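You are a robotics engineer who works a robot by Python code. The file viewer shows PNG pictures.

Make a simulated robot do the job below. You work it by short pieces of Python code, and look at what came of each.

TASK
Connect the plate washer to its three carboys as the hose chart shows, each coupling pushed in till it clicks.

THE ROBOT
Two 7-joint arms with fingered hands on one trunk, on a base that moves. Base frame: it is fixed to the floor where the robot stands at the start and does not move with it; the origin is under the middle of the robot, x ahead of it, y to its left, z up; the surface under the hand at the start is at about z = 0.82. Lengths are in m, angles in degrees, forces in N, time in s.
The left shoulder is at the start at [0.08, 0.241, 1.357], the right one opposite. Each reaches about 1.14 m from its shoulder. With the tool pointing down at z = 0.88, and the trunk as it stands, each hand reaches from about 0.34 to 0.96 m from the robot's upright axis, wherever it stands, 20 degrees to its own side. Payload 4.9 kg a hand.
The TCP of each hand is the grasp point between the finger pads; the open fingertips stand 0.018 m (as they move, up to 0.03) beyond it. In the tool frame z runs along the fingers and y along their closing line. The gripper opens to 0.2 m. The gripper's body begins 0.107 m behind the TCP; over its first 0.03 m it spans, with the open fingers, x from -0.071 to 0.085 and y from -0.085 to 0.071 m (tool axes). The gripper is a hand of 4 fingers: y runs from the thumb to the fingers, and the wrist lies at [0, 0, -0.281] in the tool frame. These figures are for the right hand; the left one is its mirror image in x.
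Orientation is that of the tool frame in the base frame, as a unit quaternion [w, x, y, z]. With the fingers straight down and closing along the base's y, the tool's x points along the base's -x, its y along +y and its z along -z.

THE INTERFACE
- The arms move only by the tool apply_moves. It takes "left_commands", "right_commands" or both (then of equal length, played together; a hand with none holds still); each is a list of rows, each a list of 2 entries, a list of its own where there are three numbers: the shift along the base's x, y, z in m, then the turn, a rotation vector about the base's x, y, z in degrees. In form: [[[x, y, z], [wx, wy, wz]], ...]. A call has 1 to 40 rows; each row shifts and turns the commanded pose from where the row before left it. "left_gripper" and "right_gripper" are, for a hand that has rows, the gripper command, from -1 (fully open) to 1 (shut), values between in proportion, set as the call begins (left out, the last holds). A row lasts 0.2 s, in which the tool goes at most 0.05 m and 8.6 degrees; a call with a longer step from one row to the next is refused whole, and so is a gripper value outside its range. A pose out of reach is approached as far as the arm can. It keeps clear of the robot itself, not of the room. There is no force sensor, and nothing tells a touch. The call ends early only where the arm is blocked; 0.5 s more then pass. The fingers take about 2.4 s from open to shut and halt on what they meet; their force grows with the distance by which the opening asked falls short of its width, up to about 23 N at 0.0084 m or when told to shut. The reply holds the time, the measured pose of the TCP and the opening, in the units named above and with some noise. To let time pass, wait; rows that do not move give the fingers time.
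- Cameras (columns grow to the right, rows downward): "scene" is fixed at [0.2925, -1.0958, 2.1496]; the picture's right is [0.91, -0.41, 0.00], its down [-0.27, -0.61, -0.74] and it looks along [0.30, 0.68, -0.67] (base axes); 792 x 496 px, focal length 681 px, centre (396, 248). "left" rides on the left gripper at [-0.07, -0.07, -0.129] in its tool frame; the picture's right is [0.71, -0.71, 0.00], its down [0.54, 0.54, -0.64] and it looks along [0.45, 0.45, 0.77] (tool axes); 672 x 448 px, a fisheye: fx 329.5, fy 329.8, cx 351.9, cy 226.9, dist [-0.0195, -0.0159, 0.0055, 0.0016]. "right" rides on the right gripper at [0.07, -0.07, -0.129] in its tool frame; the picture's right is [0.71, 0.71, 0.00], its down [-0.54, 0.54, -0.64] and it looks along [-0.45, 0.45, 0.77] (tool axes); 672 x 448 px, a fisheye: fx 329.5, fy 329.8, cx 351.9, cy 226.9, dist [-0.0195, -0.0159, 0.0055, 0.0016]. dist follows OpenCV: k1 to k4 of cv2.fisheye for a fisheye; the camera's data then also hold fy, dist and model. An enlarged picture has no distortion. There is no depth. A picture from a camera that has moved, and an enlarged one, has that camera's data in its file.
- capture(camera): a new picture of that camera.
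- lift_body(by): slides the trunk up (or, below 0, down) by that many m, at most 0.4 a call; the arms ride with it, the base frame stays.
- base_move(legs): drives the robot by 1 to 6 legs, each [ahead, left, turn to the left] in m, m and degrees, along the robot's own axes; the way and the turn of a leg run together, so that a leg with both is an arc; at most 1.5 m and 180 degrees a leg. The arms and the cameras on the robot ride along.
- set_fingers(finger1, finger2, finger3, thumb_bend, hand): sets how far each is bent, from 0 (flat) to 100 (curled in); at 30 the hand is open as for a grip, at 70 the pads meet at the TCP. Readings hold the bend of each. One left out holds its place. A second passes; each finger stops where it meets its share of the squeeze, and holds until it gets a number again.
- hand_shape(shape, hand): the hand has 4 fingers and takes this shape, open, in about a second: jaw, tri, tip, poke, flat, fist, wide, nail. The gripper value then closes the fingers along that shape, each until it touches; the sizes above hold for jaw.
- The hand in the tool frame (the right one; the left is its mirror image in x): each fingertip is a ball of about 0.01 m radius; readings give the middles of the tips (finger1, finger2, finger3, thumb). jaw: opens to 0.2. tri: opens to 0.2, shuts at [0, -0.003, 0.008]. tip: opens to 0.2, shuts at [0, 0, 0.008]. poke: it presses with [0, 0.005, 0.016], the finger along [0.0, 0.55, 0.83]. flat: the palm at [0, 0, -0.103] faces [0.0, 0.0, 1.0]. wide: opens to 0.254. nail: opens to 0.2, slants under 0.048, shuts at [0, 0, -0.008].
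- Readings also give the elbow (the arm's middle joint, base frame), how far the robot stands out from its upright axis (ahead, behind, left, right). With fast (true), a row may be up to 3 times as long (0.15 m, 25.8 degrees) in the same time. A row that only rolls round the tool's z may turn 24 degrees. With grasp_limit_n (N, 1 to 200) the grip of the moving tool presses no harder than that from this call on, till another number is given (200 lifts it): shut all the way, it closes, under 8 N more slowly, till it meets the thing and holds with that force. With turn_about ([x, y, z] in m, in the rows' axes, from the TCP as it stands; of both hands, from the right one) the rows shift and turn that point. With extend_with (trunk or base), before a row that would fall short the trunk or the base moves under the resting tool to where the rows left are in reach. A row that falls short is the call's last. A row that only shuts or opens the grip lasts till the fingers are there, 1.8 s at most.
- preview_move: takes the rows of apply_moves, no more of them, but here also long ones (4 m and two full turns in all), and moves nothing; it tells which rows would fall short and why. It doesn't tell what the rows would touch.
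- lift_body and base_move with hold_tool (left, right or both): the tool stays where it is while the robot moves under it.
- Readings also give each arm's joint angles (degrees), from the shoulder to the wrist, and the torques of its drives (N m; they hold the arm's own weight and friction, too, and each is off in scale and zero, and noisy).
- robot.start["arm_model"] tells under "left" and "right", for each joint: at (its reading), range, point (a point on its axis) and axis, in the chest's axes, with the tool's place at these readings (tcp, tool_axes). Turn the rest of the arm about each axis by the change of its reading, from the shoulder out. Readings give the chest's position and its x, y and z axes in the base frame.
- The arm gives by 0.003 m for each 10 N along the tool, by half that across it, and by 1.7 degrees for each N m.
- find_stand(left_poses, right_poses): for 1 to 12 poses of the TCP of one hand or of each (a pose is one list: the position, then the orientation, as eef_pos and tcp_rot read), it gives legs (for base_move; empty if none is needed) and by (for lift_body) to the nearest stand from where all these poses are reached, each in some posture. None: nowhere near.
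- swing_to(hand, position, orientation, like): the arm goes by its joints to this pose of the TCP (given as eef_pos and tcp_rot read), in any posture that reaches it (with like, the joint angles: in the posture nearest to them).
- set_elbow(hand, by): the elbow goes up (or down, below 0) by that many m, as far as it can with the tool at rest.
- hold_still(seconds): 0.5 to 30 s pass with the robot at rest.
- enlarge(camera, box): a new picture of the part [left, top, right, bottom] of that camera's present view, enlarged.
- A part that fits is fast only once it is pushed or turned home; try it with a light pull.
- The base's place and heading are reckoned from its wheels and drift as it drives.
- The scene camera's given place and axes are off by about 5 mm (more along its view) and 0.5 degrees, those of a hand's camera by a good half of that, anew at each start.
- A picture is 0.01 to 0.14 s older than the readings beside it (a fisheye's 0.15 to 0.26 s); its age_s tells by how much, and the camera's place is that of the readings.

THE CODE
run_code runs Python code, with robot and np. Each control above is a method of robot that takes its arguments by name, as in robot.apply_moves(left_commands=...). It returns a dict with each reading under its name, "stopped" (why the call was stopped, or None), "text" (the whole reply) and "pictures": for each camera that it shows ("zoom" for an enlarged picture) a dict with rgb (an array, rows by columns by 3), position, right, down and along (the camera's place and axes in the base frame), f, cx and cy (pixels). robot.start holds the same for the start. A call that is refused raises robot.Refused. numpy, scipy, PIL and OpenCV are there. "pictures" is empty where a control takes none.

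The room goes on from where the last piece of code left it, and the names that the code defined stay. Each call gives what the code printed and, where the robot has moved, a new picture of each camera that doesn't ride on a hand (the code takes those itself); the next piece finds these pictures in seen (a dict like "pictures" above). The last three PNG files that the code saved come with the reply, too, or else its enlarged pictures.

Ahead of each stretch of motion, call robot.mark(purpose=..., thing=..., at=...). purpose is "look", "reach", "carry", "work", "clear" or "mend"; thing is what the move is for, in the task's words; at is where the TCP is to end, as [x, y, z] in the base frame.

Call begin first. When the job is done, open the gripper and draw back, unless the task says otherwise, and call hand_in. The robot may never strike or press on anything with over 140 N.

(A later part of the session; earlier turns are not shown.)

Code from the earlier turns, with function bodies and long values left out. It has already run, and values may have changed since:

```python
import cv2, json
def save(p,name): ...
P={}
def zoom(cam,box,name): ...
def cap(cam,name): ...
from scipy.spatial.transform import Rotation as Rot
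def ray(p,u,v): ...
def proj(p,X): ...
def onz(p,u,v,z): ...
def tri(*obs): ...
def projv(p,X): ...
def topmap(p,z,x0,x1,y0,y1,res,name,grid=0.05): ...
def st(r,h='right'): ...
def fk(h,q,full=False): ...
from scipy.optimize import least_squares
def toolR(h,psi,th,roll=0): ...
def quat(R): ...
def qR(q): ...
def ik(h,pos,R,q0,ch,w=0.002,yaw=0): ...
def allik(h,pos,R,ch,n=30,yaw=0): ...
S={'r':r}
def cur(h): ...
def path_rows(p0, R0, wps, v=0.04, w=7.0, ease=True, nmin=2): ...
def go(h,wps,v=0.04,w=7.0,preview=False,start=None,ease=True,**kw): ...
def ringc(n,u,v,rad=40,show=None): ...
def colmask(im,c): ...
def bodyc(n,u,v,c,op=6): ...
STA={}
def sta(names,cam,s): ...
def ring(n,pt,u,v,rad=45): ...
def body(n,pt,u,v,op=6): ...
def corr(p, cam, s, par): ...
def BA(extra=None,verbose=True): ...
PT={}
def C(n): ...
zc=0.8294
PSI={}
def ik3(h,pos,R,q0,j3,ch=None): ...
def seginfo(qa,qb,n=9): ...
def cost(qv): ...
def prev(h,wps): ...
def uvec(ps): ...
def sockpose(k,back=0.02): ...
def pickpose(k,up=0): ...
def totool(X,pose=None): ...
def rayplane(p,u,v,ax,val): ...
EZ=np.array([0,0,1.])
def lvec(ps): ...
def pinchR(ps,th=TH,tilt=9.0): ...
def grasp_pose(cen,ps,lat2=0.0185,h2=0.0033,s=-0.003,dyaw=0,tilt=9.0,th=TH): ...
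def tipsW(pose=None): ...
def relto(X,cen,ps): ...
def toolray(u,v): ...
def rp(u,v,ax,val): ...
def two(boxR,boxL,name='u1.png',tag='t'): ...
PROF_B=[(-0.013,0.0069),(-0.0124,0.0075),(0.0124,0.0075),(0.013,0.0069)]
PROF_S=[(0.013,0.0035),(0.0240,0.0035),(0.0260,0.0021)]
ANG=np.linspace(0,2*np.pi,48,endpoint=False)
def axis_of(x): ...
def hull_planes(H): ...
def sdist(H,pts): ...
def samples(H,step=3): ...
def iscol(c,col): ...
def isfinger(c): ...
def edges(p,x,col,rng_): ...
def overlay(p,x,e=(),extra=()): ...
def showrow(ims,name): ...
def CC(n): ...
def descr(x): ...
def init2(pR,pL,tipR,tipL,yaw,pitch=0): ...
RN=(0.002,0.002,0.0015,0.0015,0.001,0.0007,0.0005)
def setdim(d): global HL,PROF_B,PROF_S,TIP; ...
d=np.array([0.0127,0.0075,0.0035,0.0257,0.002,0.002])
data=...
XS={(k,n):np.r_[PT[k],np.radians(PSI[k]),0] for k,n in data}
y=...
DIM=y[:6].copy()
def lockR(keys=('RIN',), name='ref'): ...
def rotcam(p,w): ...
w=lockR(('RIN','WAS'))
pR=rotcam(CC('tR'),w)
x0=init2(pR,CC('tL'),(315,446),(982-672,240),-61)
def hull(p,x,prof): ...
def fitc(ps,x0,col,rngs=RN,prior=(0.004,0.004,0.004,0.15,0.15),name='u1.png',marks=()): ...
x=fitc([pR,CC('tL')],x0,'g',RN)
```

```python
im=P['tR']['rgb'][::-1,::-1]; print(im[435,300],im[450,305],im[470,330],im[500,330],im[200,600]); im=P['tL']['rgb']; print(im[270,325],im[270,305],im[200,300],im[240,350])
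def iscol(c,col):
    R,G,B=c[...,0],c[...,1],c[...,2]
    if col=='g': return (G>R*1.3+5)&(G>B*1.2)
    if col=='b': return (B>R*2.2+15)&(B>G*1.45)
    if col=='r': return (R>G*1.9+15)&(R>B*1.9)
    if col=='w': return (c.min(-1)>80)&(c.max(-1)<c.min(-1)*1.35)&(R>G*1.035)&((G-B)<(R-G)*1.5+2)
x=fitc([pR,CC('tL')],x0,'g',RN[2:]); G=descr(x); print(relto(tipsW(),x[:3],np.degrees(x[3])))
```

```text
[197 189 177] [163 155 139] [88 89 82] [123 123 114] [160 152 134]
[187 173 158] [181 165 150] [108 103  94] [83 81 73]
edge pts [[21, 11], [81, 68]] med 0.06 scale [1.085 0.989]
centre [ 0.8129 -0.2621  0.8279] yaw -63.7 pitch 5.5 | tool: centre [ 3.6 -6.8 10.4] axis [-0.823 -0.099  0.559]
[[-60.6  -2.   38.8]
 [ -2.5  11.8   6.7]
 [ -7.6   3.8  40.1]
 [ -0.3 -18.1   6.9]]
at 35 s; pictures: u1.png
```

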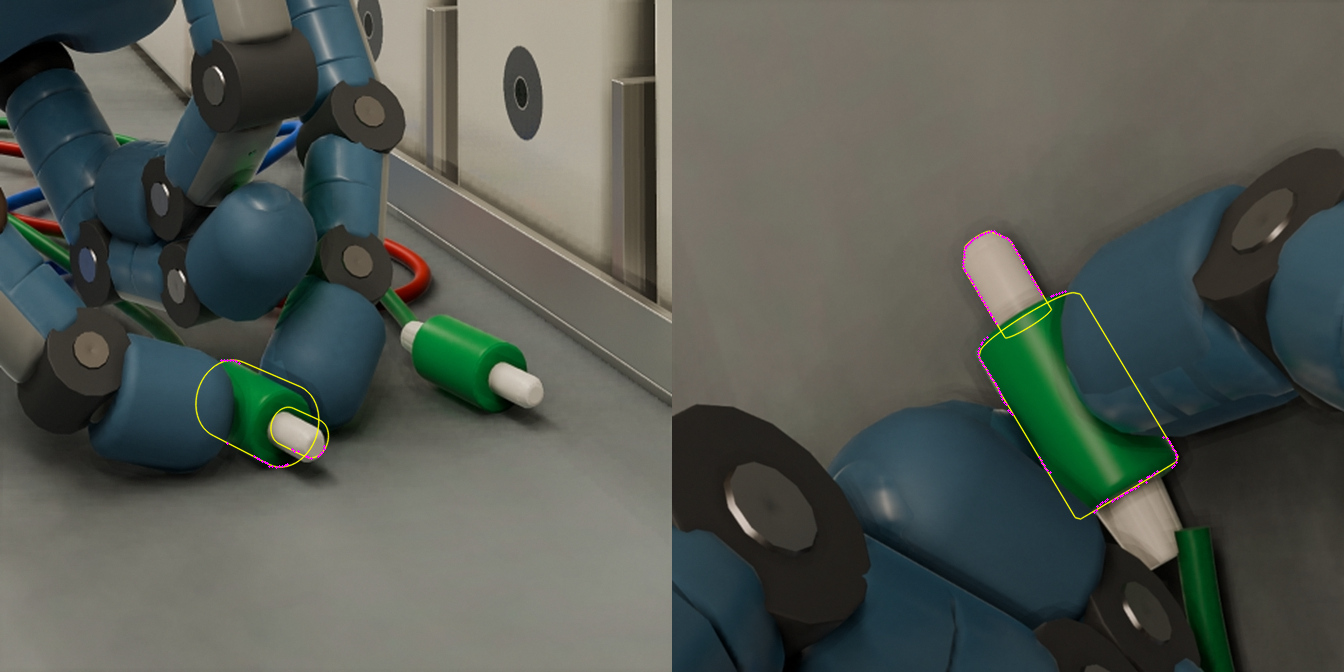

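```python
def edges(p,x,col,rng_):
    im=cv2.GaussianBlur(p['rgb'].astype(np.float32),(0,0),0.9); out=[]
    HB,HS=hull(p,x,PROF_B),hull(p,x,PROF_S); o=int(np.clip(round(0.0006*p['f']/np.linalg.norm(x[:3]-p['position'])),2,4))*2
    for part,H,oth,cc in (('B',HB,HS,col),('S',HS,HB,'w')):
        pts,n=samples(H,2); keep=sdist(oth,pts)>1.5
        if part=='S':
            base=hull(p,x,[(HL,0.0038),(HL+0.001,0.0038)]); k2=sdist(base,pts)>0.5
            keep=k2 if (p['position']-x[:3]-HL*axis_of(x))@axis_of(x)>0 else keep&k2
        pts,n=pts[keep],n[keep]; E=[]
        ts=np.arange(-rng_-4,rng_+4.01,0.5); m=len(ts)
        for a,b in zip(pts,n):
            q=a+ts[:,None]*b
            if q.min()<1 or q[:,0].max()>im.shape[1]-2 or q[:,1].max()>im.shape[0]-2: continue
            c=cv2.remap(im,q[None,:,0].astype(np.float32),q[None,:,1].astype(np.float32),cv2.INTER_LINEAR)[0]
            g=np.linalg.norm(c[10:-6]-c[6:-10],axis=1); ci,co=c[8-o:m-8-o],c[8+o:m-8+o]
            if part=='B': ok=iscol(ci,cc)&~isfinger(co)&~iscol(co,cc)
            else: ok=(ci.min(1)>115)&(ci[:,0]>ci[:,2]+8)&(ci.max(1)<ci.min(1)*1.35)&((ci[:,2]>co[:,2]+6))
            gg=g*ok*np.exp(-(ts[8:-8]/(2*rng_))**2); i=gg.argmax()
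            if gg[i]>8 and 0<i<len(g)-1 and g[i]>=g[i-1]*0.97 and g[i]>=g[i+1]*0.97: E.append(q[i+8])
        out.append((part,np.array(E).reshape(-1,2)))
    return out
def fitc(ps,x0,col,rngs=(0.0015,0.0015,0.001,0.0007,0.0005),prior=(0.003,0.003,0.003,0.1,0.1),name='u1.png',marks=()):
    ps=[dict(p) for p in ps]; n=len(ps); c0=[(p['cx'],p['cy']) for p in ps]
    x=np.r_[np.array(x0,float),np.ones(n),np.zeros(2*n)]; xp=x.copy(); pr=np.r_[prior,[0.01]*n,[0.0003]*(2*n)]
    mpp=[np.linalg.norm(x[:3]-p['position'])/p['f'] for p in ps]
    def setp(y):
        for i,p in enumerate(ps): p['sc']=y[5+i]; p['cx']=c0[i][0]+y[5+n+2*i]/mpp[i]; p['cy']=c0[i][1]+y[6+n+2*i]/mpp[i]
    for rg in rngs:
        E=[edges(p,x[:5],col,max(2.5,np.round(rg/m))) for p,m in zip(ps,mpp)]
        def f(y):
            setp(y); res=[(y-xp)/pr*0.3]
            for p,m,e in zip(ps,mpp,E):
                for part,pts in e:
                    if len(pts):
                        d_=sdist(hull(p,y[:5],PROF_B if part=='B' else PROF_S),pts)*m*1000; cs_=rg*400
                        res.append(np.sign(d_)*cs_*np.sqrt(np.log1p((d_/cs_)**2))*np.sqrt(2*m/0.0005))
            return np.concatenate(res)
        s=least_squares(f,x,x_scale=[0.001]*3+[0.05]*(2+n)+[0.001]*(2*n),max_nfev=25); x=s.x; f(x)
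    ims=[]
    for i,(p,e) in enumerate(zip(ps,E)):
        im=overlay(p,x[:5],e); q=dict(p); q['cx'],q['cy']=c0[i]
        for X in marks:
            u,v=proj(q,X); cv2.drawMarker(im,(int(round(u)),int(round(v))),(0,255,255),cv2.MARKER_CROSS,12,1)
        ims.append(im[::-1,::-1] if p['down'][2]>0.8 else im)
    showrow(ims,name); print('edge pts',[[len(q) for _,q in e] for e in E],'med',np.median(np.abs(s.fun[len(x):])).round(2),'scale',x[5:5+n].round(3),'off',(x[5+n:]*1000).round(1))
    return x[:5]
x=fitc([pR,CC('tL')],x0,'g'); G=descr(x); print(relto(tipsW(),x[:3],np.degrees(x[3])))
```

```text
edge pts [[54, 27], [94, 99]] med 0.05 scale [1.011 0.987] off [ 0.6 -0.3 -0.7  0.1]
centre [ 0.812  -0.2625  0.8284] yaw -61.6 pitch 1.7 | tool: centre [ 3.4 -7.8  9.8] axis [-0.785 -0.068  0.615]
[[-60.5   1.2  38.3]
 [ -1.9  12.9   6.2]
 [ -7.3   5.1  39.6]
 [ -0.8 -17.1   6.4]]
at 35 s; pictures: u1.png
```

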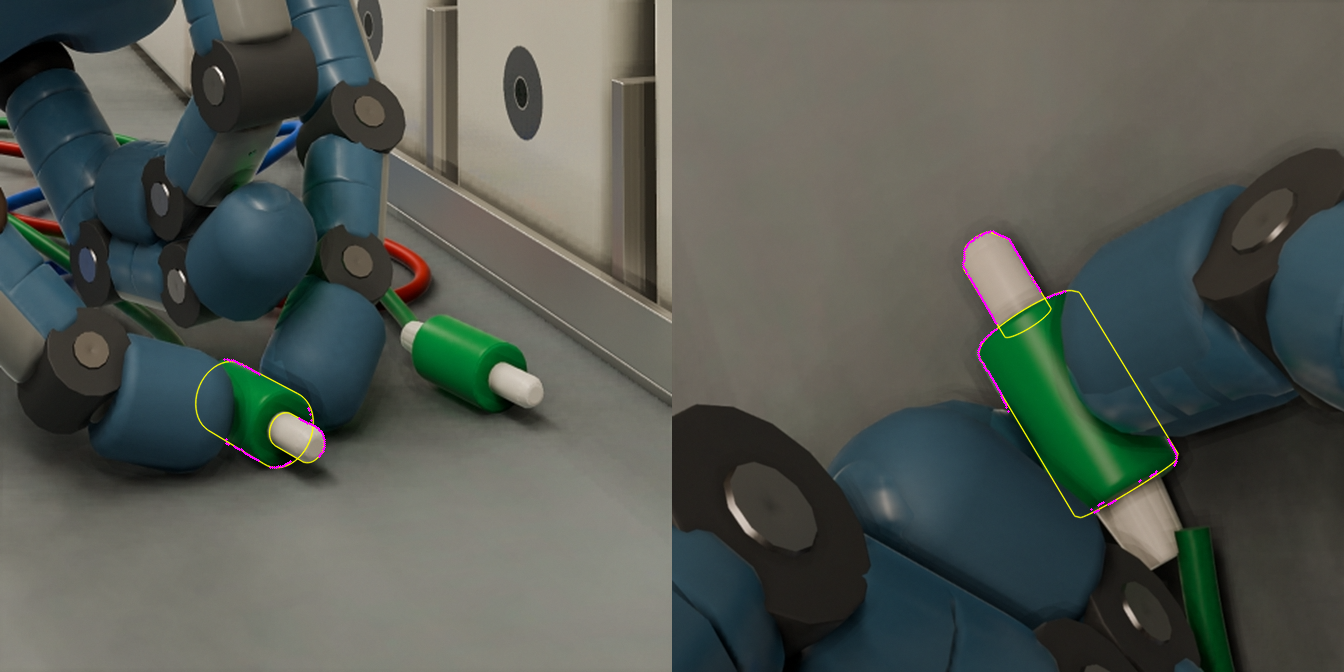

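```python
def xfrom(G,pose=None):
    p_,R_=pose or cur('left'); c=p_+R_@G[0]; a=R_@G[1]; return np.r_[c,np.arctan2(a[1],a[0]),np.arcsin(a[2])]
def boxat(cam,X,half):
    p=P['R2'] if cam=='right' else None
    if cam=='left':
        p=robot.capture(camera='left')['pictures']['left']; P['Lc']=p
    u,v=proj(p,X); u=int(np.clip(u,half,672-half)); v=int(np.clip(v,half,448-half)); return [u-half,v-half,u+half,v+half]
def look(G,col,w,marks=(),hr=30,hl=70,ahead=0.01,**kw):
    x0=xfrom(G); X=x0[:3]+ahead*axis_of(x0)
    two(boxat('right',X,hr),boxat('left',X,hl),'u2.png')
    x=fitc([rotcam(CC('tR'),w),CC('tL')],x0,col,marks=marks,**kw); return x,descr(x)
p0,R0_=cur('left')
robot.mark(purpose='carry',thing='green hose coupling to port B',at=(PT['B']-0.03*uvec(11.1)).tolist())
r=go('left',[(p0+[-0.008,0.008,0.04],R0_)],v=0.012); st(r,'left')
w=lockR(('WAS',)); x,G1=look(G,'g',w)
```

```text
t 36.9 stop None pos [0.8085, -0.2469, 0.8774] q [0.312, 0.461, 0.819, -0.14] open 0.0473 bend [100.0, 71.0, 86.0, 66.0]
 tips [[0.0252, -0.0002, -0.058], [-0.0002, 0.0077, 0.007], [-0.0165, 0.0001, -0.0247], [-0.0005, -0.0116, -0.0025]] J [-62.8, 83.0, 118.6, 104.0, -34.2, -76.8, -29.5]
WAS [  343.9   356.2 10701. ] [346.5 359.5]
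numpy/_core/fromnumeric.py:3860: RuntimeWarning: Mean of empty slice.
  return _methods._mean(a, axis=axis, dtype=dtype,
numpy/_core/_methods.py:144: RuntimeWarning: invalid value encountered in scalar divide
  ret = ret.dtype.type(ret / rcount)
edge pts [[0, 0], [0, 0]] med nan scale [1. 1.] off [0. 0. 0. 0.]
centre [ 0.8044 -0.2538  0.8672] yaw -61.5 pitch 1.6 | tool: centre [ 3.4 -7.8  9.8] axis [-0.785 -0.068  0.615]
at 37 s; pictures: scene, u2.png, u1.png
```

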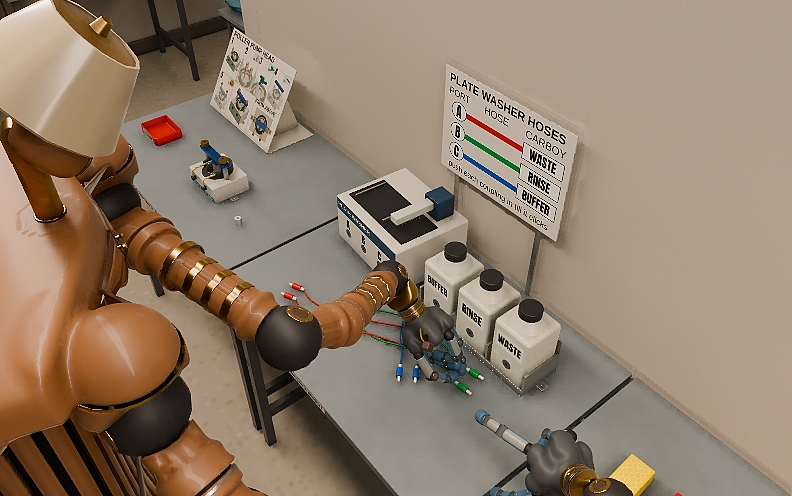

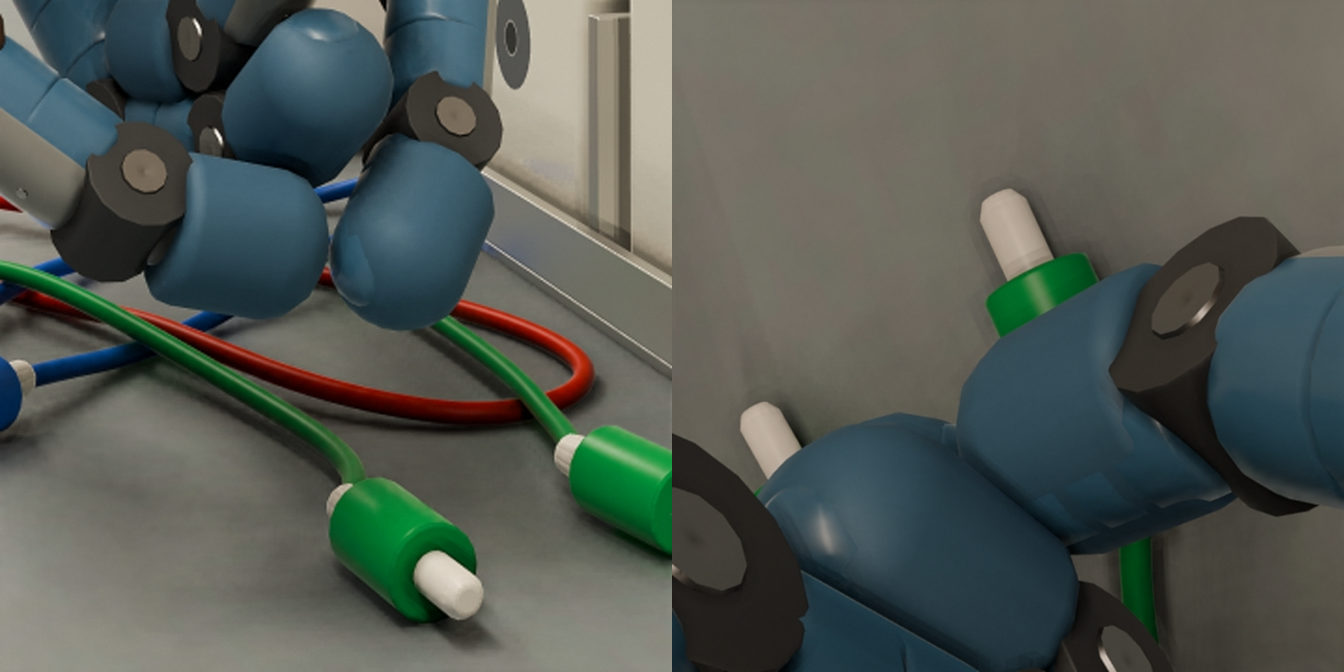

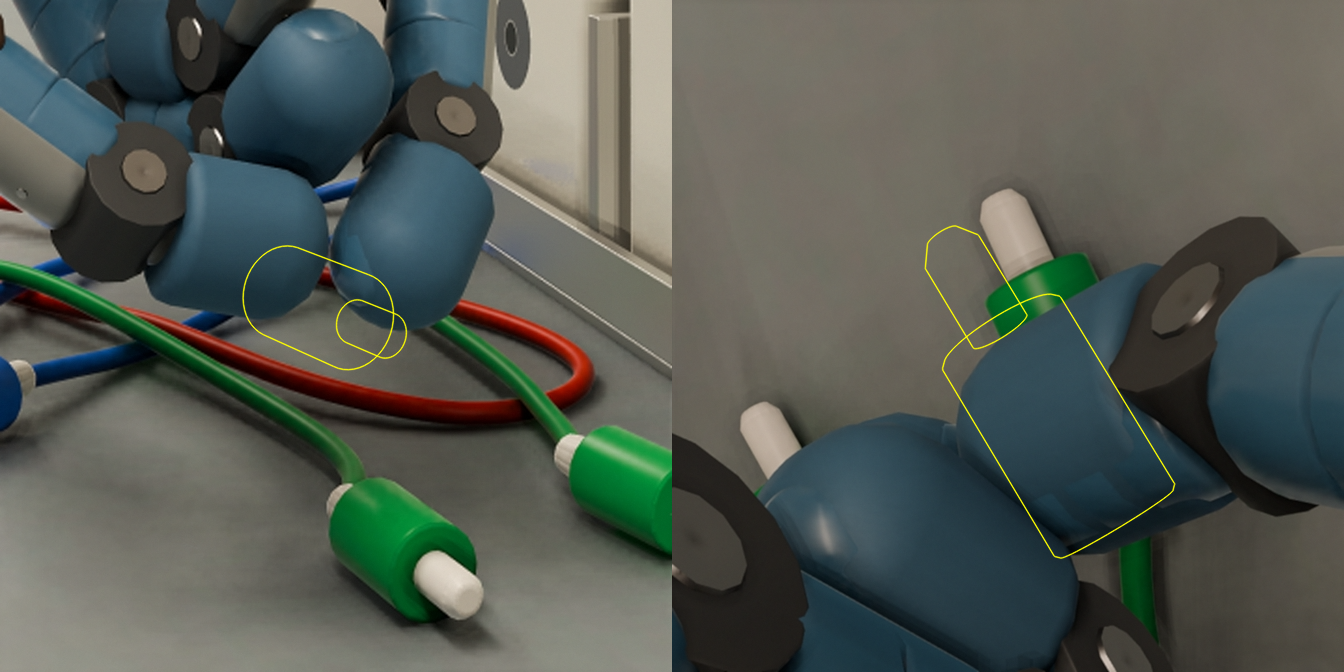

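```python
robot.mark(purpose='mend',thing='green hose coupling',at=[0.81,-0.26,0.835])
r=robot.set_fingers(hand='left',finger2=64,thumb_bend=65); S['r']=r; st(r,'left')
def scenezoom(X,name,hw=66):
    u,v=proj(P['S1'],X); u=int(np.clip(u,hw,792-hw)); hv=int(hw*0.626); v=int(np.clip(v,hv,496-hv))
    p=robot.enlarge(camera='scene',box=[u-hw,v-hv,u+hw,v+hv])['pictures']['zoom']; P[name]=p; STA[name]=('scene','S'); return CC(name)
X=np.array([0.81,-0.27,zc])
w=lockR(('WAS',)); two(boxat('right',X,30),boxat('left',X,70),'u2.png'); ps=scenezoom(X,'tS'); save(P['tS'],'u3.png')
```

```text
t 38.2 stop None pos [0.8085, -0.2469, 0.8773] q [0.312, 0.461, 0.819, -0.141] open 0.0446 bend [100.0, 64.0, 86.0, 66.0]
 tips [[0.0252, -0.0002, -0.058], [0.0003, 0.0245, 0.0082], [-0.0165, 0.0001, -0.0247], [0.0007, -0.0109, -0.005]] J [-62.8, 83.0, 118.6, 103.9, -34.2, -76.8, -29.5]
WAS [  344.2   356.7 10691. ] [346.1 359.6]
at 38 s; pictures: scene, u2.png, u3.png
```

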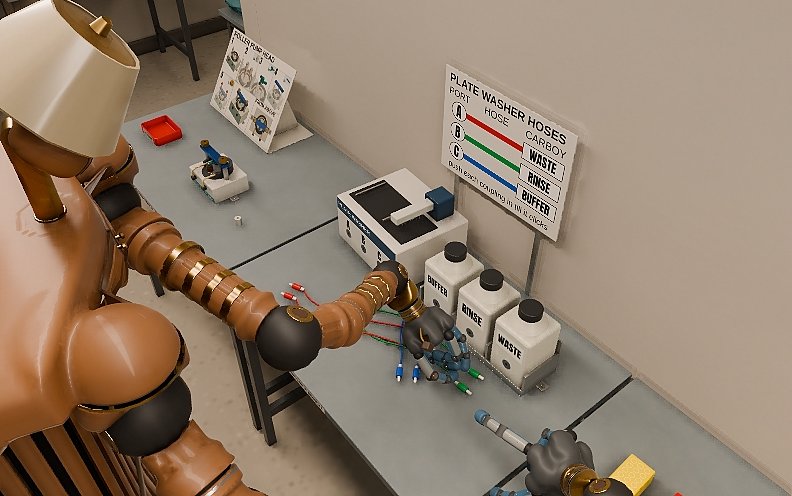

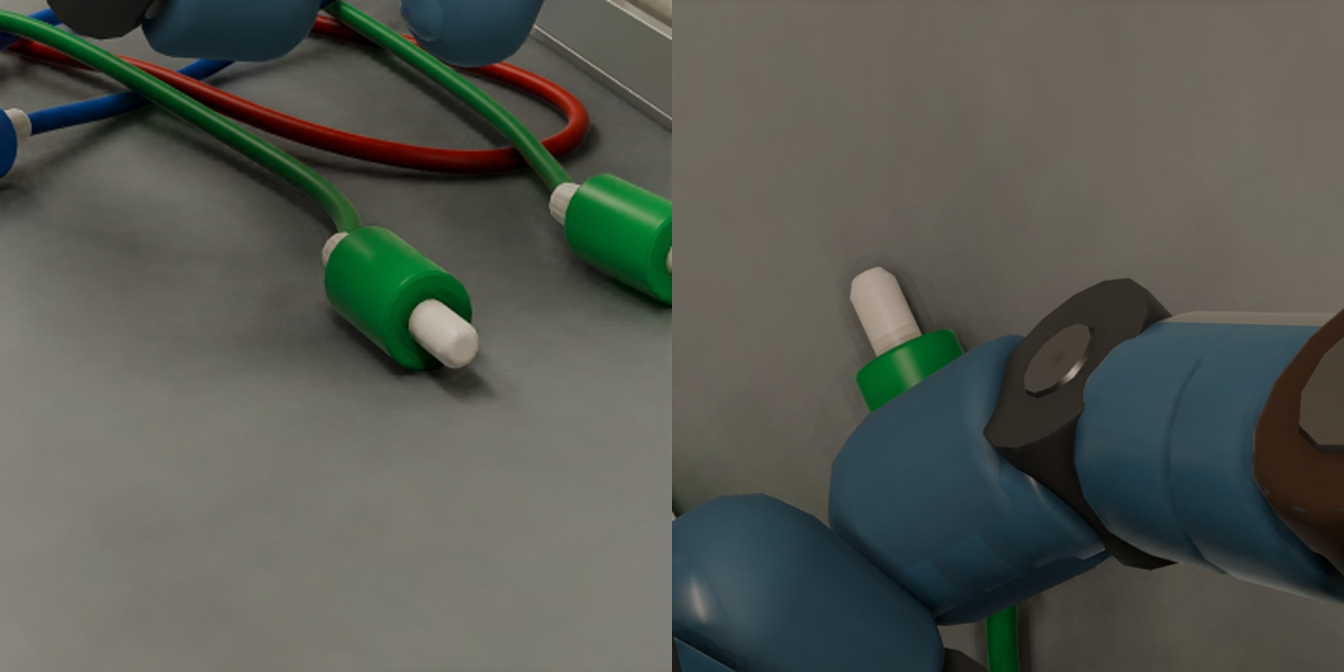

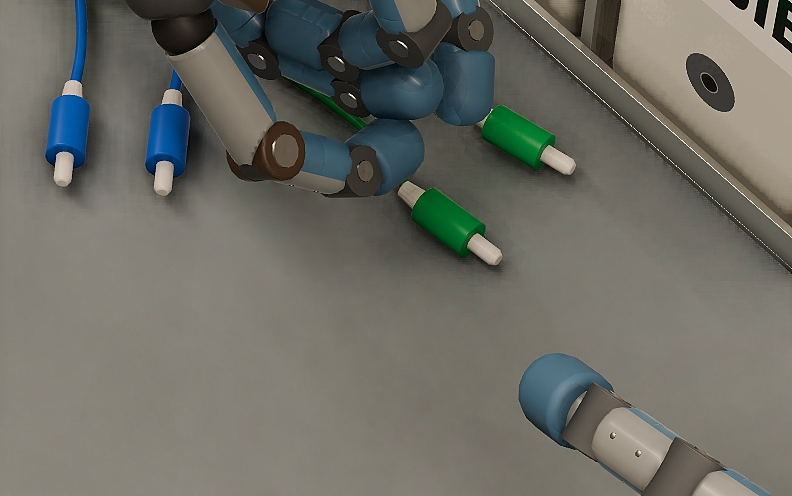

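```python
def locate(k,guessc,psi,pics,name='u1.png'):
    x=fitc(pics,np.r_[guessc[0],guessc[1],zc,np.radians(psi),0],k[0],rngs=(0.002,0.0015,0.001,0.0007,0.0005),prior=(0.003,0.003,0.0005,0.1,0.01),name=name)
    print(k,x[:3],np.degrees(x[3:])); PT_[k]=x[:3].copy(); PSI[k]=float(np.degrees(x[3])); return x
PT_={}
a=onz(ps,497,260,zc); b=onz(ps,403,187,zc); c=onz(ps,*bodyc('tS',448,221,'g')[:2],zc); psi=np.degrees(np.arctan2(*(a-b)[1::-1])); print(c,psi)
locate('g1',c,psi,[rotcam(CC('tR'),w),ps])
r=robot.set_fingers(hand='left',thumb_bend=65); S['r']=r; st(r,'left')
```

```text
[ 0.8184 -0.2628  0.8294] -68.69773794265075
edge pts [[174, 32], [95, 30]] med 0.06 scale [1.004 0.993] off [-0.1  0.  -0.  -0. ]
g1 [ 0.8185 -0.2624  0.8293] [-67.8968   0.3265]
t 39.5 stop None pos [0.8085, -0.2469, 0.8773] q [0.312, 0.461, 0.819, -0.141] open 0.0488 bend [100.0, 64.0, 86.0, 69.0]
 tips [[0.0252, -0.0002, -0.058], [0.0, 0.0251, 0.0074], [-0.0165, 0.0001, -0.0247], [-0.0002, -0.0138, -0.0014]] J [-62.8, 83.0, 118.6, 103.9, -34.2, -76.8, -29.5]
at 39 s; pictures: scene, u1.png
```

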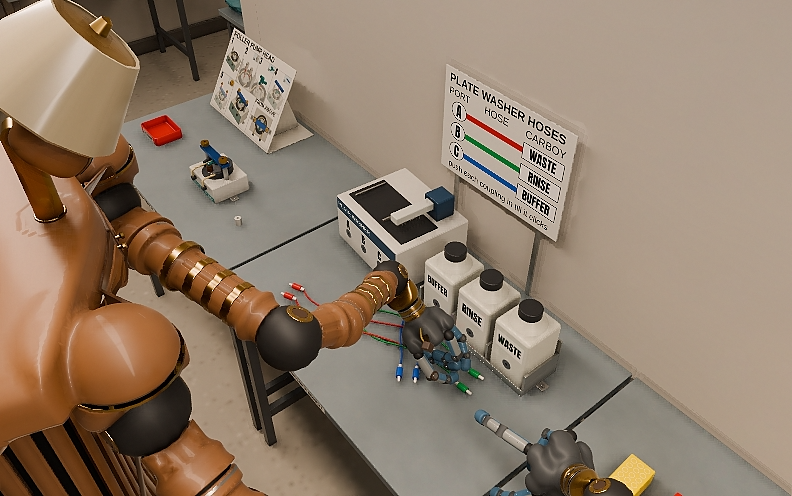

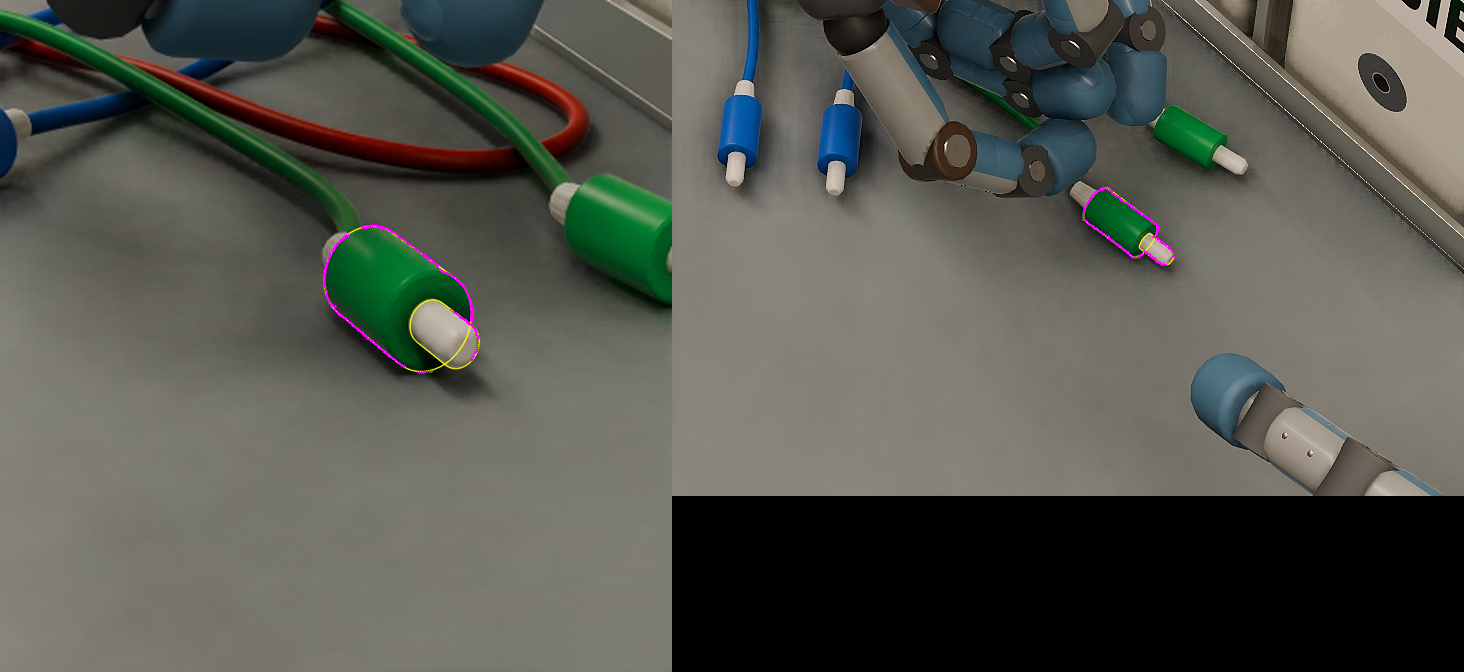

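```python
TILT=5.0; k='g1'
gp=grasp_pose(PT_[k],PSI[k],lat2=0.021,h2=0.0,tilt=TILT)
r=go('left',[(gp[0]+0.022*EZ,gp[1])],v=0.008,w=3,grasp_limit_n=10); st(r,'left'); print(relto(tipsW(),PT_[k],PSI[k]))
```

```text
t 41.2 stop None pos [0.8114, -0.2586, 0.8546] q [0.305, 0.512, 0.788, -0.158] open 0.0448 bend [100.0, 64.0, 85.0, 65.0]
 tips [[0.0252, -0.0002, -0.058], [0.0, 0.0251, 0.0074], [-0.0161, 0.0, -0.0235], [0.0, -0.0127, -0.0048]] J [-60.7, 80.3, 118.4, 98.8, -34.7, -79.2, -33.5]
[[-62.6 -10.2  53.4]
 [ -2.9  20.5  21.2]
 [ -8.9  -7.   53.6]
 [ -8.6 -18.2  28.1]]
at 41 s; pictures: scene
```

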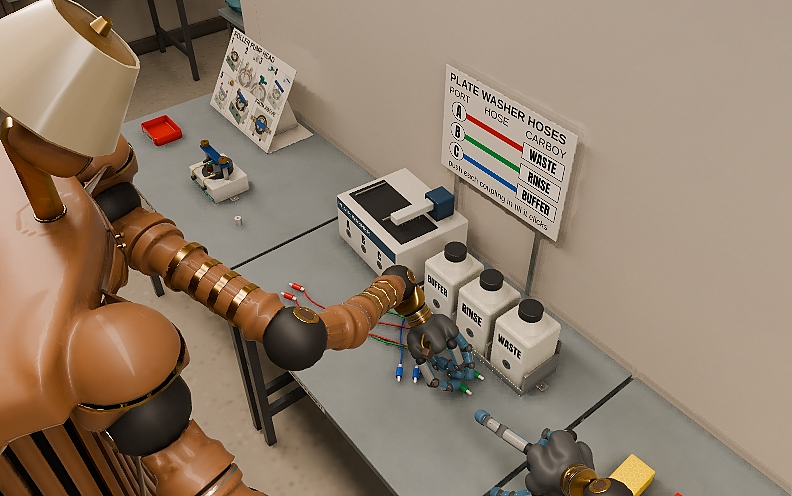

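```python
r=robot.set_fingers(hand='left',finger3=83); S['r']=r; print(r['clock'],r['left_bend'],r['left_fingertips'])
r=robot.set_fingers(hand='left',thumb_bend=62); S['r']=r; print(r['clock'],r['left_bend'],r['left_fingertips'])
for i in range(2):
    r=robot.hold_still(seconds=0.5); S['r']=r; print(r['clock'],r['left_bend'],r['left_fingertips'])
two([330,60,430,160],[300,110,520,330],'u2.png')
```

```text
42.4 [100.0, 64.0, 83.0, 66.0] [[0.0252, -0.0002, -0.058], [0.0, 0.0251, 0.0074], [-0.0137, -0.0003, -0.0167], [-0.0001, -0.0135, -0.0041]]
43.7 [100.0, 64.0, 83.0, 62.0] [[0.0252, -0.0002, -0.058], [0.0, 0.0251, 0.0074], [-0.0137, -0.0003, -0.0167], [-0.0003, -0.0188, -0.004]]
44.2 [100.0, 64.0, 83.0, 63.0] [[0.0252, -0.0002, -0.058], [0.0, 0.0251, 0.0074], [-0.0137, -0.0003, -0.0167], [0.0003, -0.0199, -0.0038]]
44.7 [100.0, 64.0, 83.0, 63.0] [[0.0252, -0.0002, -0.058], [0.0, 0.0251, 0.0074], [-0.0137, -0.0003, -0.0167], [0.0006, -0.0198, -0.005]]
at 45 s; pictures: scene, u2.png
```

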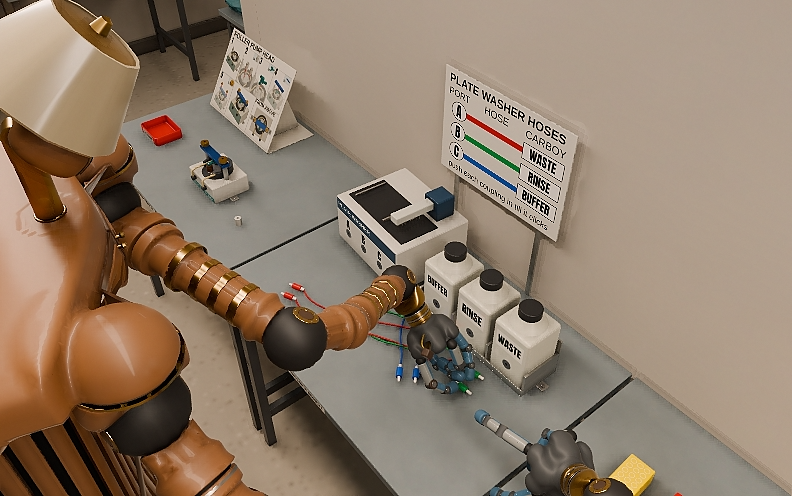

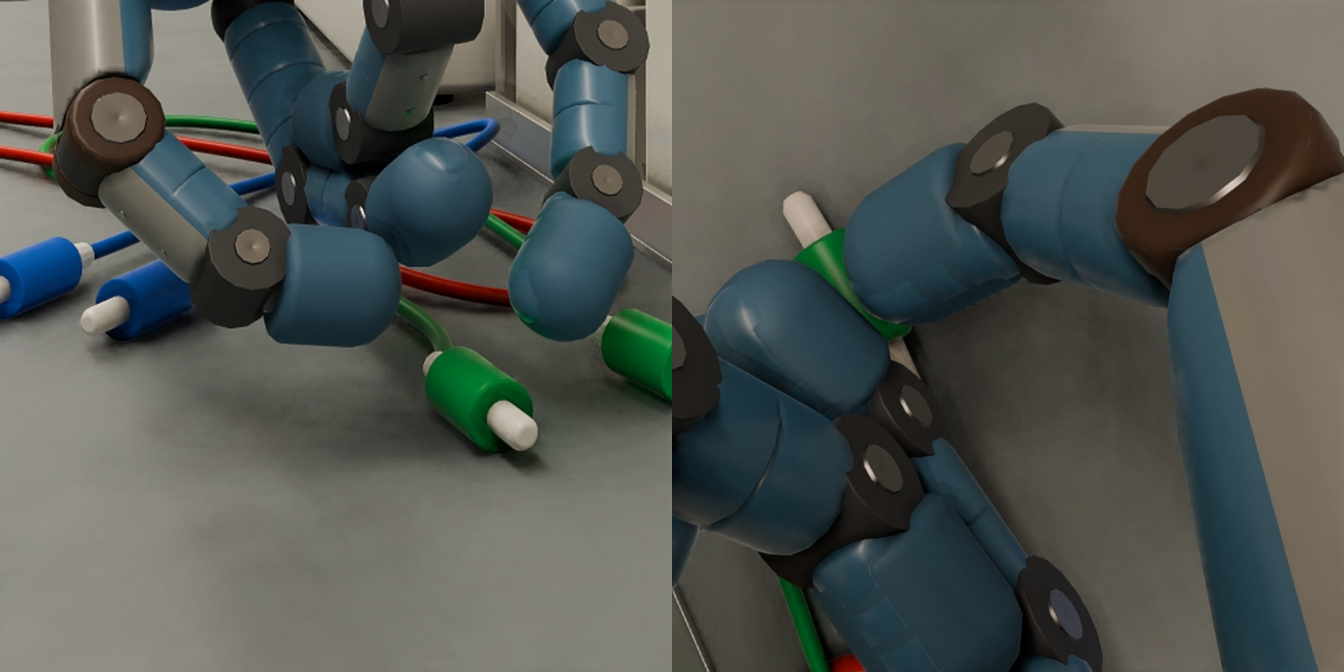

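```python
r=robot.set_fingers(hand='left',thumb_bend=50); S['r']=r; print(r['clock'],r['left_bend'],r['left_fingertips'][3])
r=robot.hold_still(seconds=0.5); S['r']=r; print(r['clock'],r['left_bend'],r['left_fingertips'][3])
r=robot.set_fingers(hand='left',thumb_bend=65); S['r']=r; print(r['clock'],r['left_bend'],r['left_fingertips'][3])
r=robot.hold_still(seconds=0.5); S['r']=r; print(r['clock'],r['left_bend'],r['left_fingertips'])
print(relto(tipsW(),PT_[k],PSI[k]))
```

```text
45.9 [100.0, 64.0, 83.0, 57.0] [0.0, -0.033, -0.003]
46.4 [100.0, 64.0, 83.0, 53.0] [0.0001, -0.04, -0.0029]
47.7 [100.0, 64.0, 83.0, 60.0] [-0.0003, -0.035, 0.0083]
48.2 [100.0, 64.0, 83.0, 64.0] [[0.0252, -0.0002, -0.058], [0.0, 0.0251, 0.0074], [-0.0137, -0.0003, -0.0167], [-0.0002, -0.024, 0.0059]]
[[-62.6 -10.4  53.6]
 [ -2.8  20.4  21.5]
 [ -6.4  -6.9  47.1]
 [ -0.9 -28.6  19.6]]
at 48 s; pictures: scene
```

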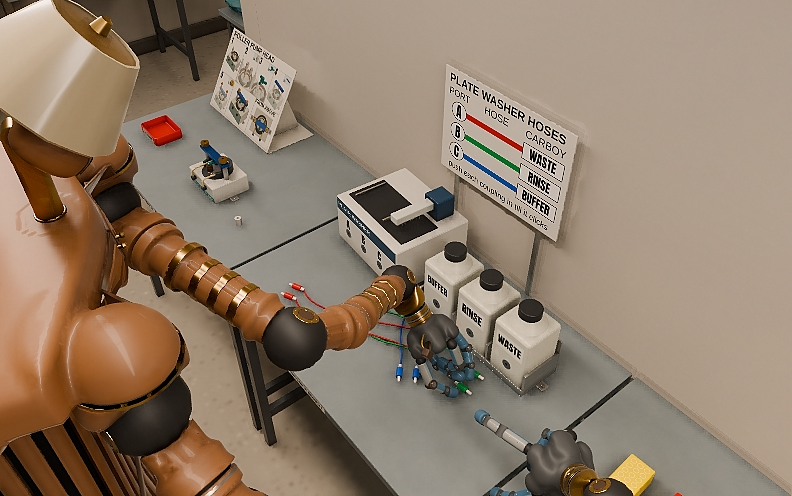

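```python
gp=grasp_pose(PT_[k],PSI[k],lat2=0.020,h2=0.0035,tilt=4.0)
r=go('left',[gp],v=0.008,w=3); st(r,'left'); print(gp[0]); print(relto(tipsW(),PT_[k],PSI[k]),r['left_joint torques'])
def nudge(d,n=1,rot=(0,0,0),**kw):
    rr=robot.apply_moves(left_commands=[[(np.array(d)/n).tolist(),(np.array(rot,float)/n).tolist()]]*n,**kw); S['r']=rr
    if rr['stopped']: print('STOPPED',rr['stopped'])
    return rr
two([320,60,400,140],[270,100,430,260],'u2.png')
```

```text
t 49.7 stop None pos [0.811, -0.257, 0.8377] q [0.305, 0.514, 0.785, -0.162] open 0.0521 bend [100.0, 64.0, 83.0, 69.0]
 tips [[0.0252, -0.0002, -0.058], [0.0, 0.0251, 0.0074], [-0.0137, -0.0003, -0.0167], [0.0002, -0.0176, 0.0023]] J [-59.9, 78.7, 119.0, 96.8, -33.9, -79.1, -33.8]
[ 0.8108 -0.2584  0.8372]
[[-64.4  -9.4  36.2]
 [ -4.3  20.7   4.2]
 [ -8.1  -6.5  29.9]
 [ -5.7 -22.2   5.4]] [-1.71, 32.74, -12.29, 0.23, 1.52, -0.85, -0.77]
at 50 s; pictures: scene, u2.png
```

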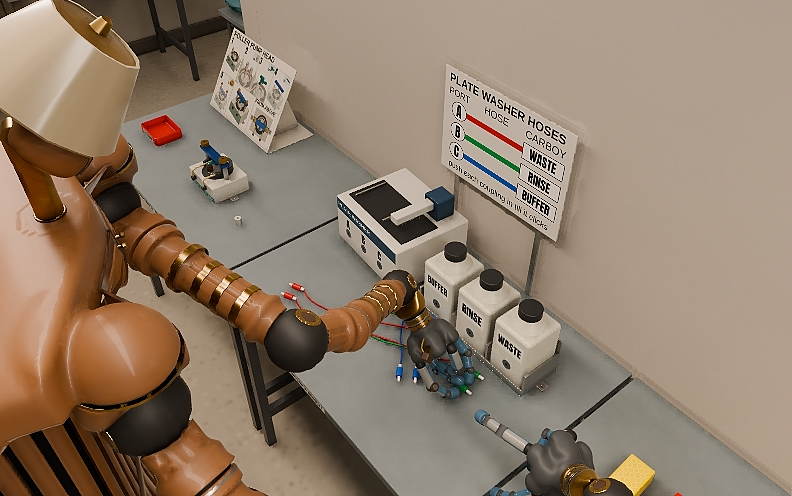

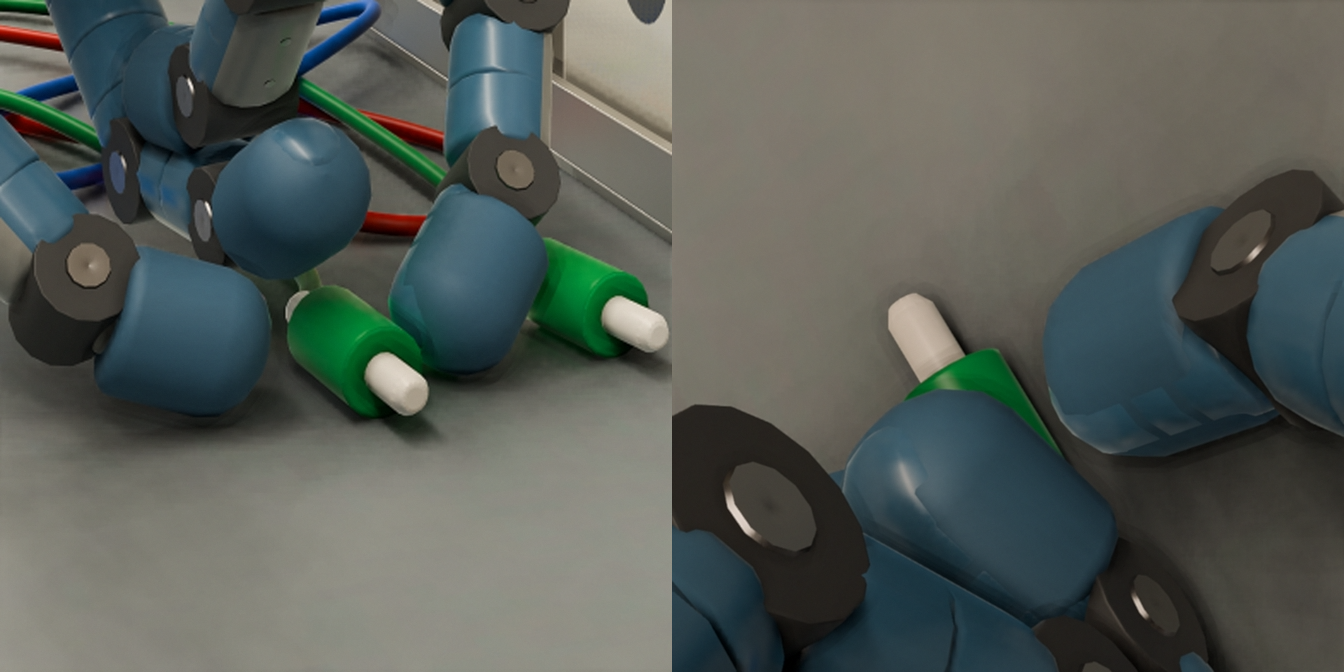

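```python
r=nudge([0,0,-0.0055],2); st(r,'left'); print(relto(tipsW(),PT_[k],PSI[k]),r['left_joint torques'])
two([320,60,400,140],[270,100,430,260],'u2.png')
```

```text
t 50.6 stop None pos [0.8117, -0.2574, 0.8347] q [0.308, 0.513, 0.785, -0.161] open 0.0488 bend [100.0, 65.0, 83.0, 68.0]
 tips [[0.0252, -0.0002, -0.058], [-0.0026, 0.0242, 0.0078], [-0.0137, -0.0003, -0.0167], [0.0002, -0.0147, -0.0009]] J [-59.9, 78.3, 119.1, 96.5, -33.1, -78.8, -34.1]
[[-63.9  -9.2  33. ]
 [ -1.4  20.4   2.7]
 [ -7.6  -6.1  26.9]
 [ -7.2 -19.1   5. ]] [-3.48, 28.72, -8.87, -0.16, 0.47, -0.63, -0.68]
at 51 s; pictures: scene, u2.png
```

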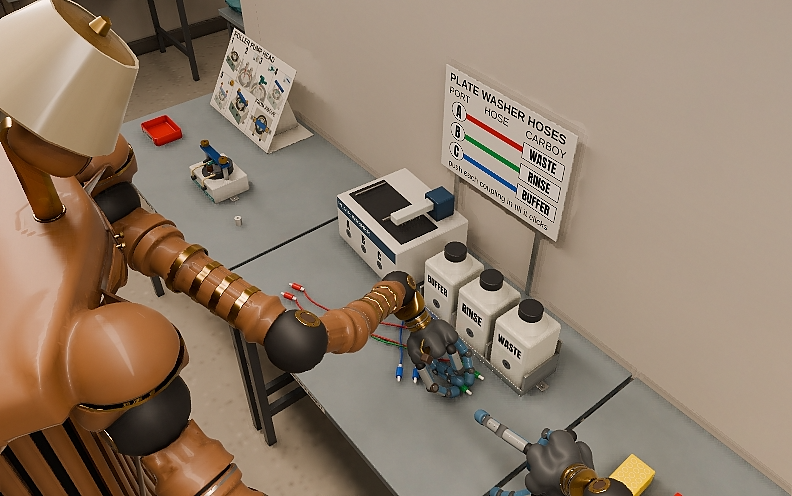

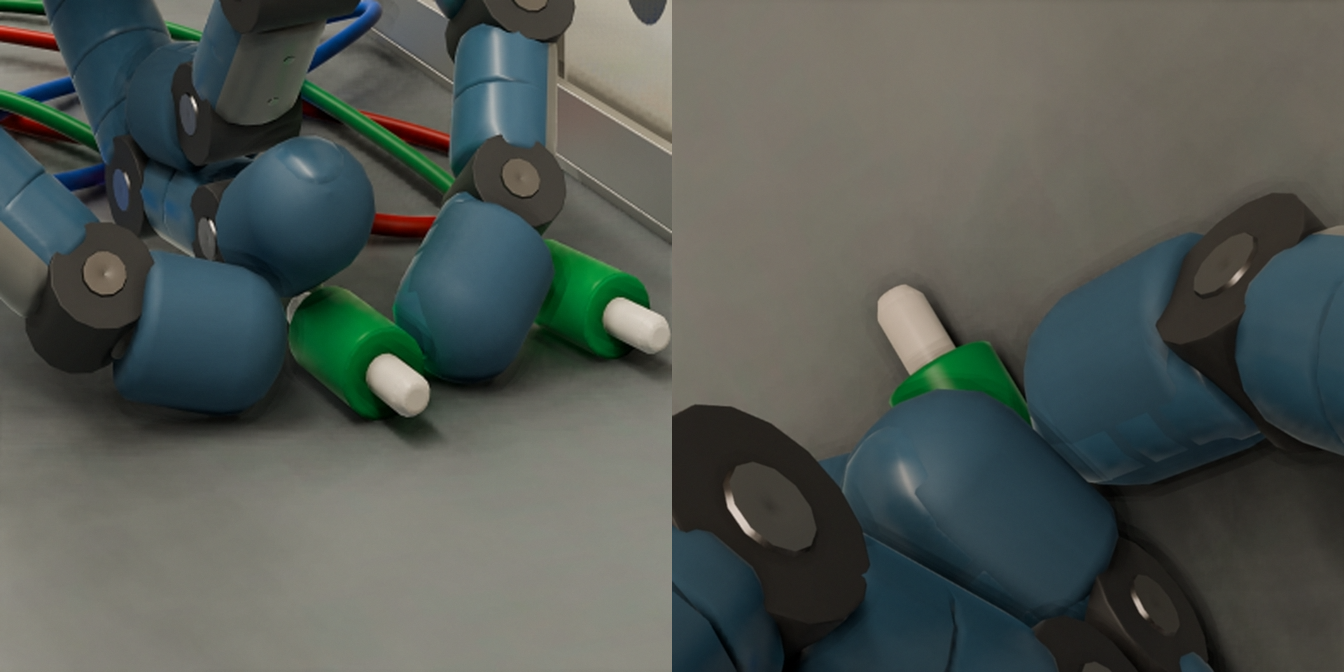

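```python
p_,R_=cur('left'); T=tipsW()
r=nudge([0,0,0],2,rot=-6.5*R_[:,0],turn_about=(T[1]-p_).tolist()); st(r,'left'); print(relto(tipsW(),PT_[k],PSI[k]),r['left_joint torques'])
two([320,60,400,140],[270,100,430,260],'u2.png')
```

```text
t 51.5 stop None pos [0.8127, -0.2602, 0.8337] q [0.333, 0.497, 0.793, -0.117] open 0.0467 bend [100.0, 65.0, 83.0, 68.0]
 tips [[0.0252, -0.0002, -0.058], [-0.002, 0.0244, 0.0065], [-0.0137, -0.0003, -0.0167], [-0.0001, -0.0135, -0.0023]] J [-63.7, 78.1, 120.4, 99.6, -27.6, -73.4, -35.0]
[[-60.2 -15.5  31.7]
 [ -1.5  20.7   4.3]
 [ -4.3  -8.   25.7]
 [ -4.  -18.2   4.2]] [-1.83, 28.67, -9.86, -0.12, 0.64, -0.3, -0.72]
at 52 s; pictures: scene, u2.png
```

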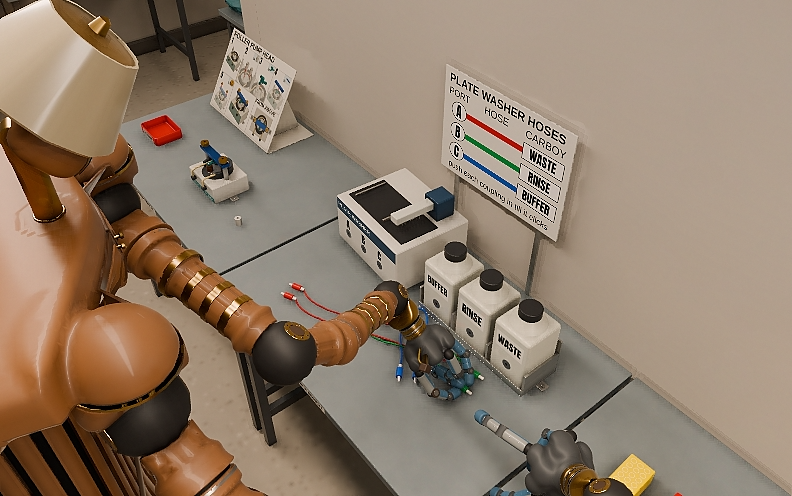

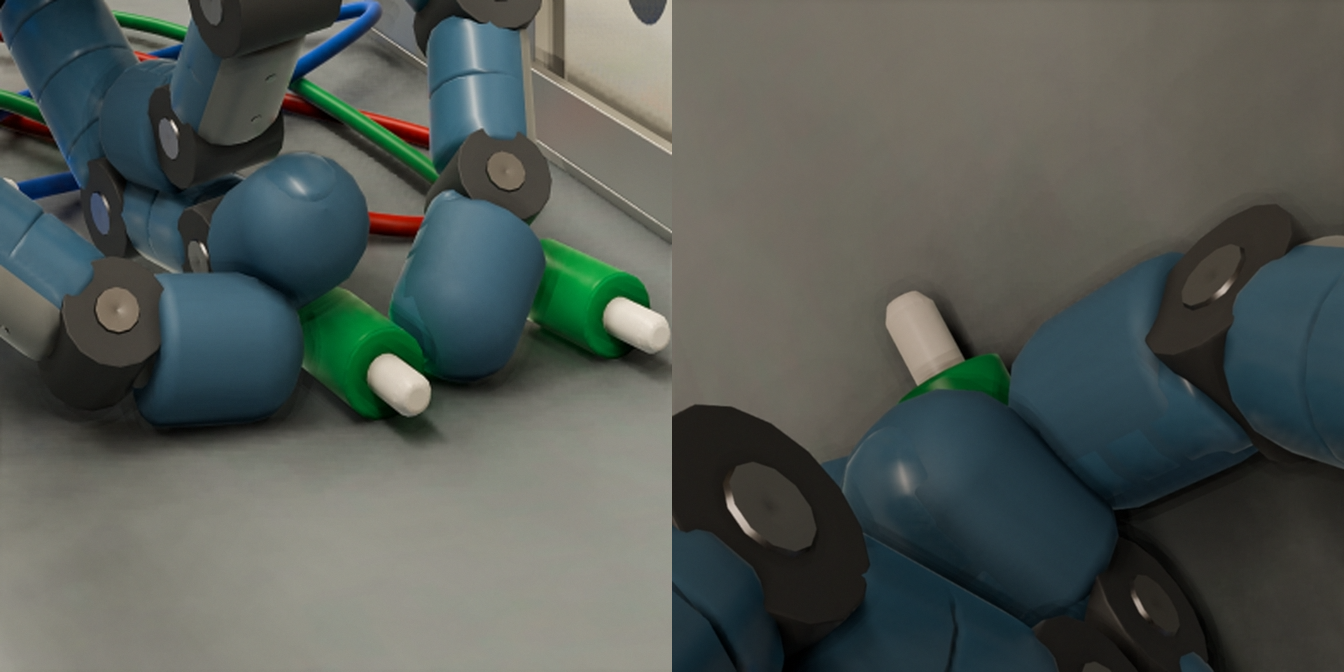

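```python
r=robot.set_fingers(hand='left',finger2=69); S['r']=r; st(r,'left')
r=robot.hold_still(seconds=0.5); S['r']=r; st(r,'left'); print(relto(tipsW(),PT_[k],PSI[k]),r['left_joint torques'])
w=lockR(('WAS',))
x0=np.r_[PT_[k],np.radians(PSI[k]),0]; p_,R_=cur('left'); G=(R_.T@(x0[:3]-p_),R_.T@axis_of(x0))
x,G=look(G,'g',w); print(relto(tipsW(),x[:3],np.degrees(x[3])))
```

```text
t 53.4 stop None pos [0.8118, -0.2594, 0.8318] q [0.334, 0.496, 0.793, -0.117] open 0.0453 bend [100.0, 65.0, 83.0, 66.0]
 tips [[0.0252, -0.0002, -0.058], [-0.0038, 0.0238, 0.0069], [-0.0137, -0.0003, -0.0167], [0.0001, -0.0114, -0.0029]] J [-63.8, 78.1, 120.4, 99.6, -27.6, -73.3, -34.9]
t 53.9 stop None pos [0.8118, -0.2595, 0.8318] q [0.334, 0.496, 0.793, -0.117] open 0.0457 bend [100.0, 65.0, 83.0, 66.0]
 tips [[0.0252, -0.0002, -0.058], [-0.0038, 0.0238, 0.0069], [-0.0137, -0.0003, -0.0167], [0.0001, -0.0126, -0.0036]] J [-63.8, 78.1, 120.4, 99.6, -27.6, -73.3, -34.9]
[[-61.2 -16.1  29.6]
 [ -0.8  19.6   3.2]
 [ -5.3  -8.6  23.8]
 [ -6.1 -18.1   3.3]] [-3.15, 29.72, -9.46, -0.26, 0.69, -0.92, -0.71]
WAS [  343.4   355.7 10707. ] [345.5 358.1]
edge pts [[81, 34], [56, 82]] med 0.04 scale [1.005 0.997] off [ 0.2 -0.2 -0.3  0.1]
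centre [ 0.8192 -0.2625  0.8292] yaw -67.6 pitch 1.0 | tool: centre [-2.5  4.6  6.5] axis [-0.775 -0.113  0.622]
[[-61.6 -16.5  29.8]
 [ -1.   19.    3.4]
 [ -5.7  -9.2  23.9]
 [ -6.5 -18.7   3.4]]
at 54 s; pictures: scene, u2.png, u1.png
```

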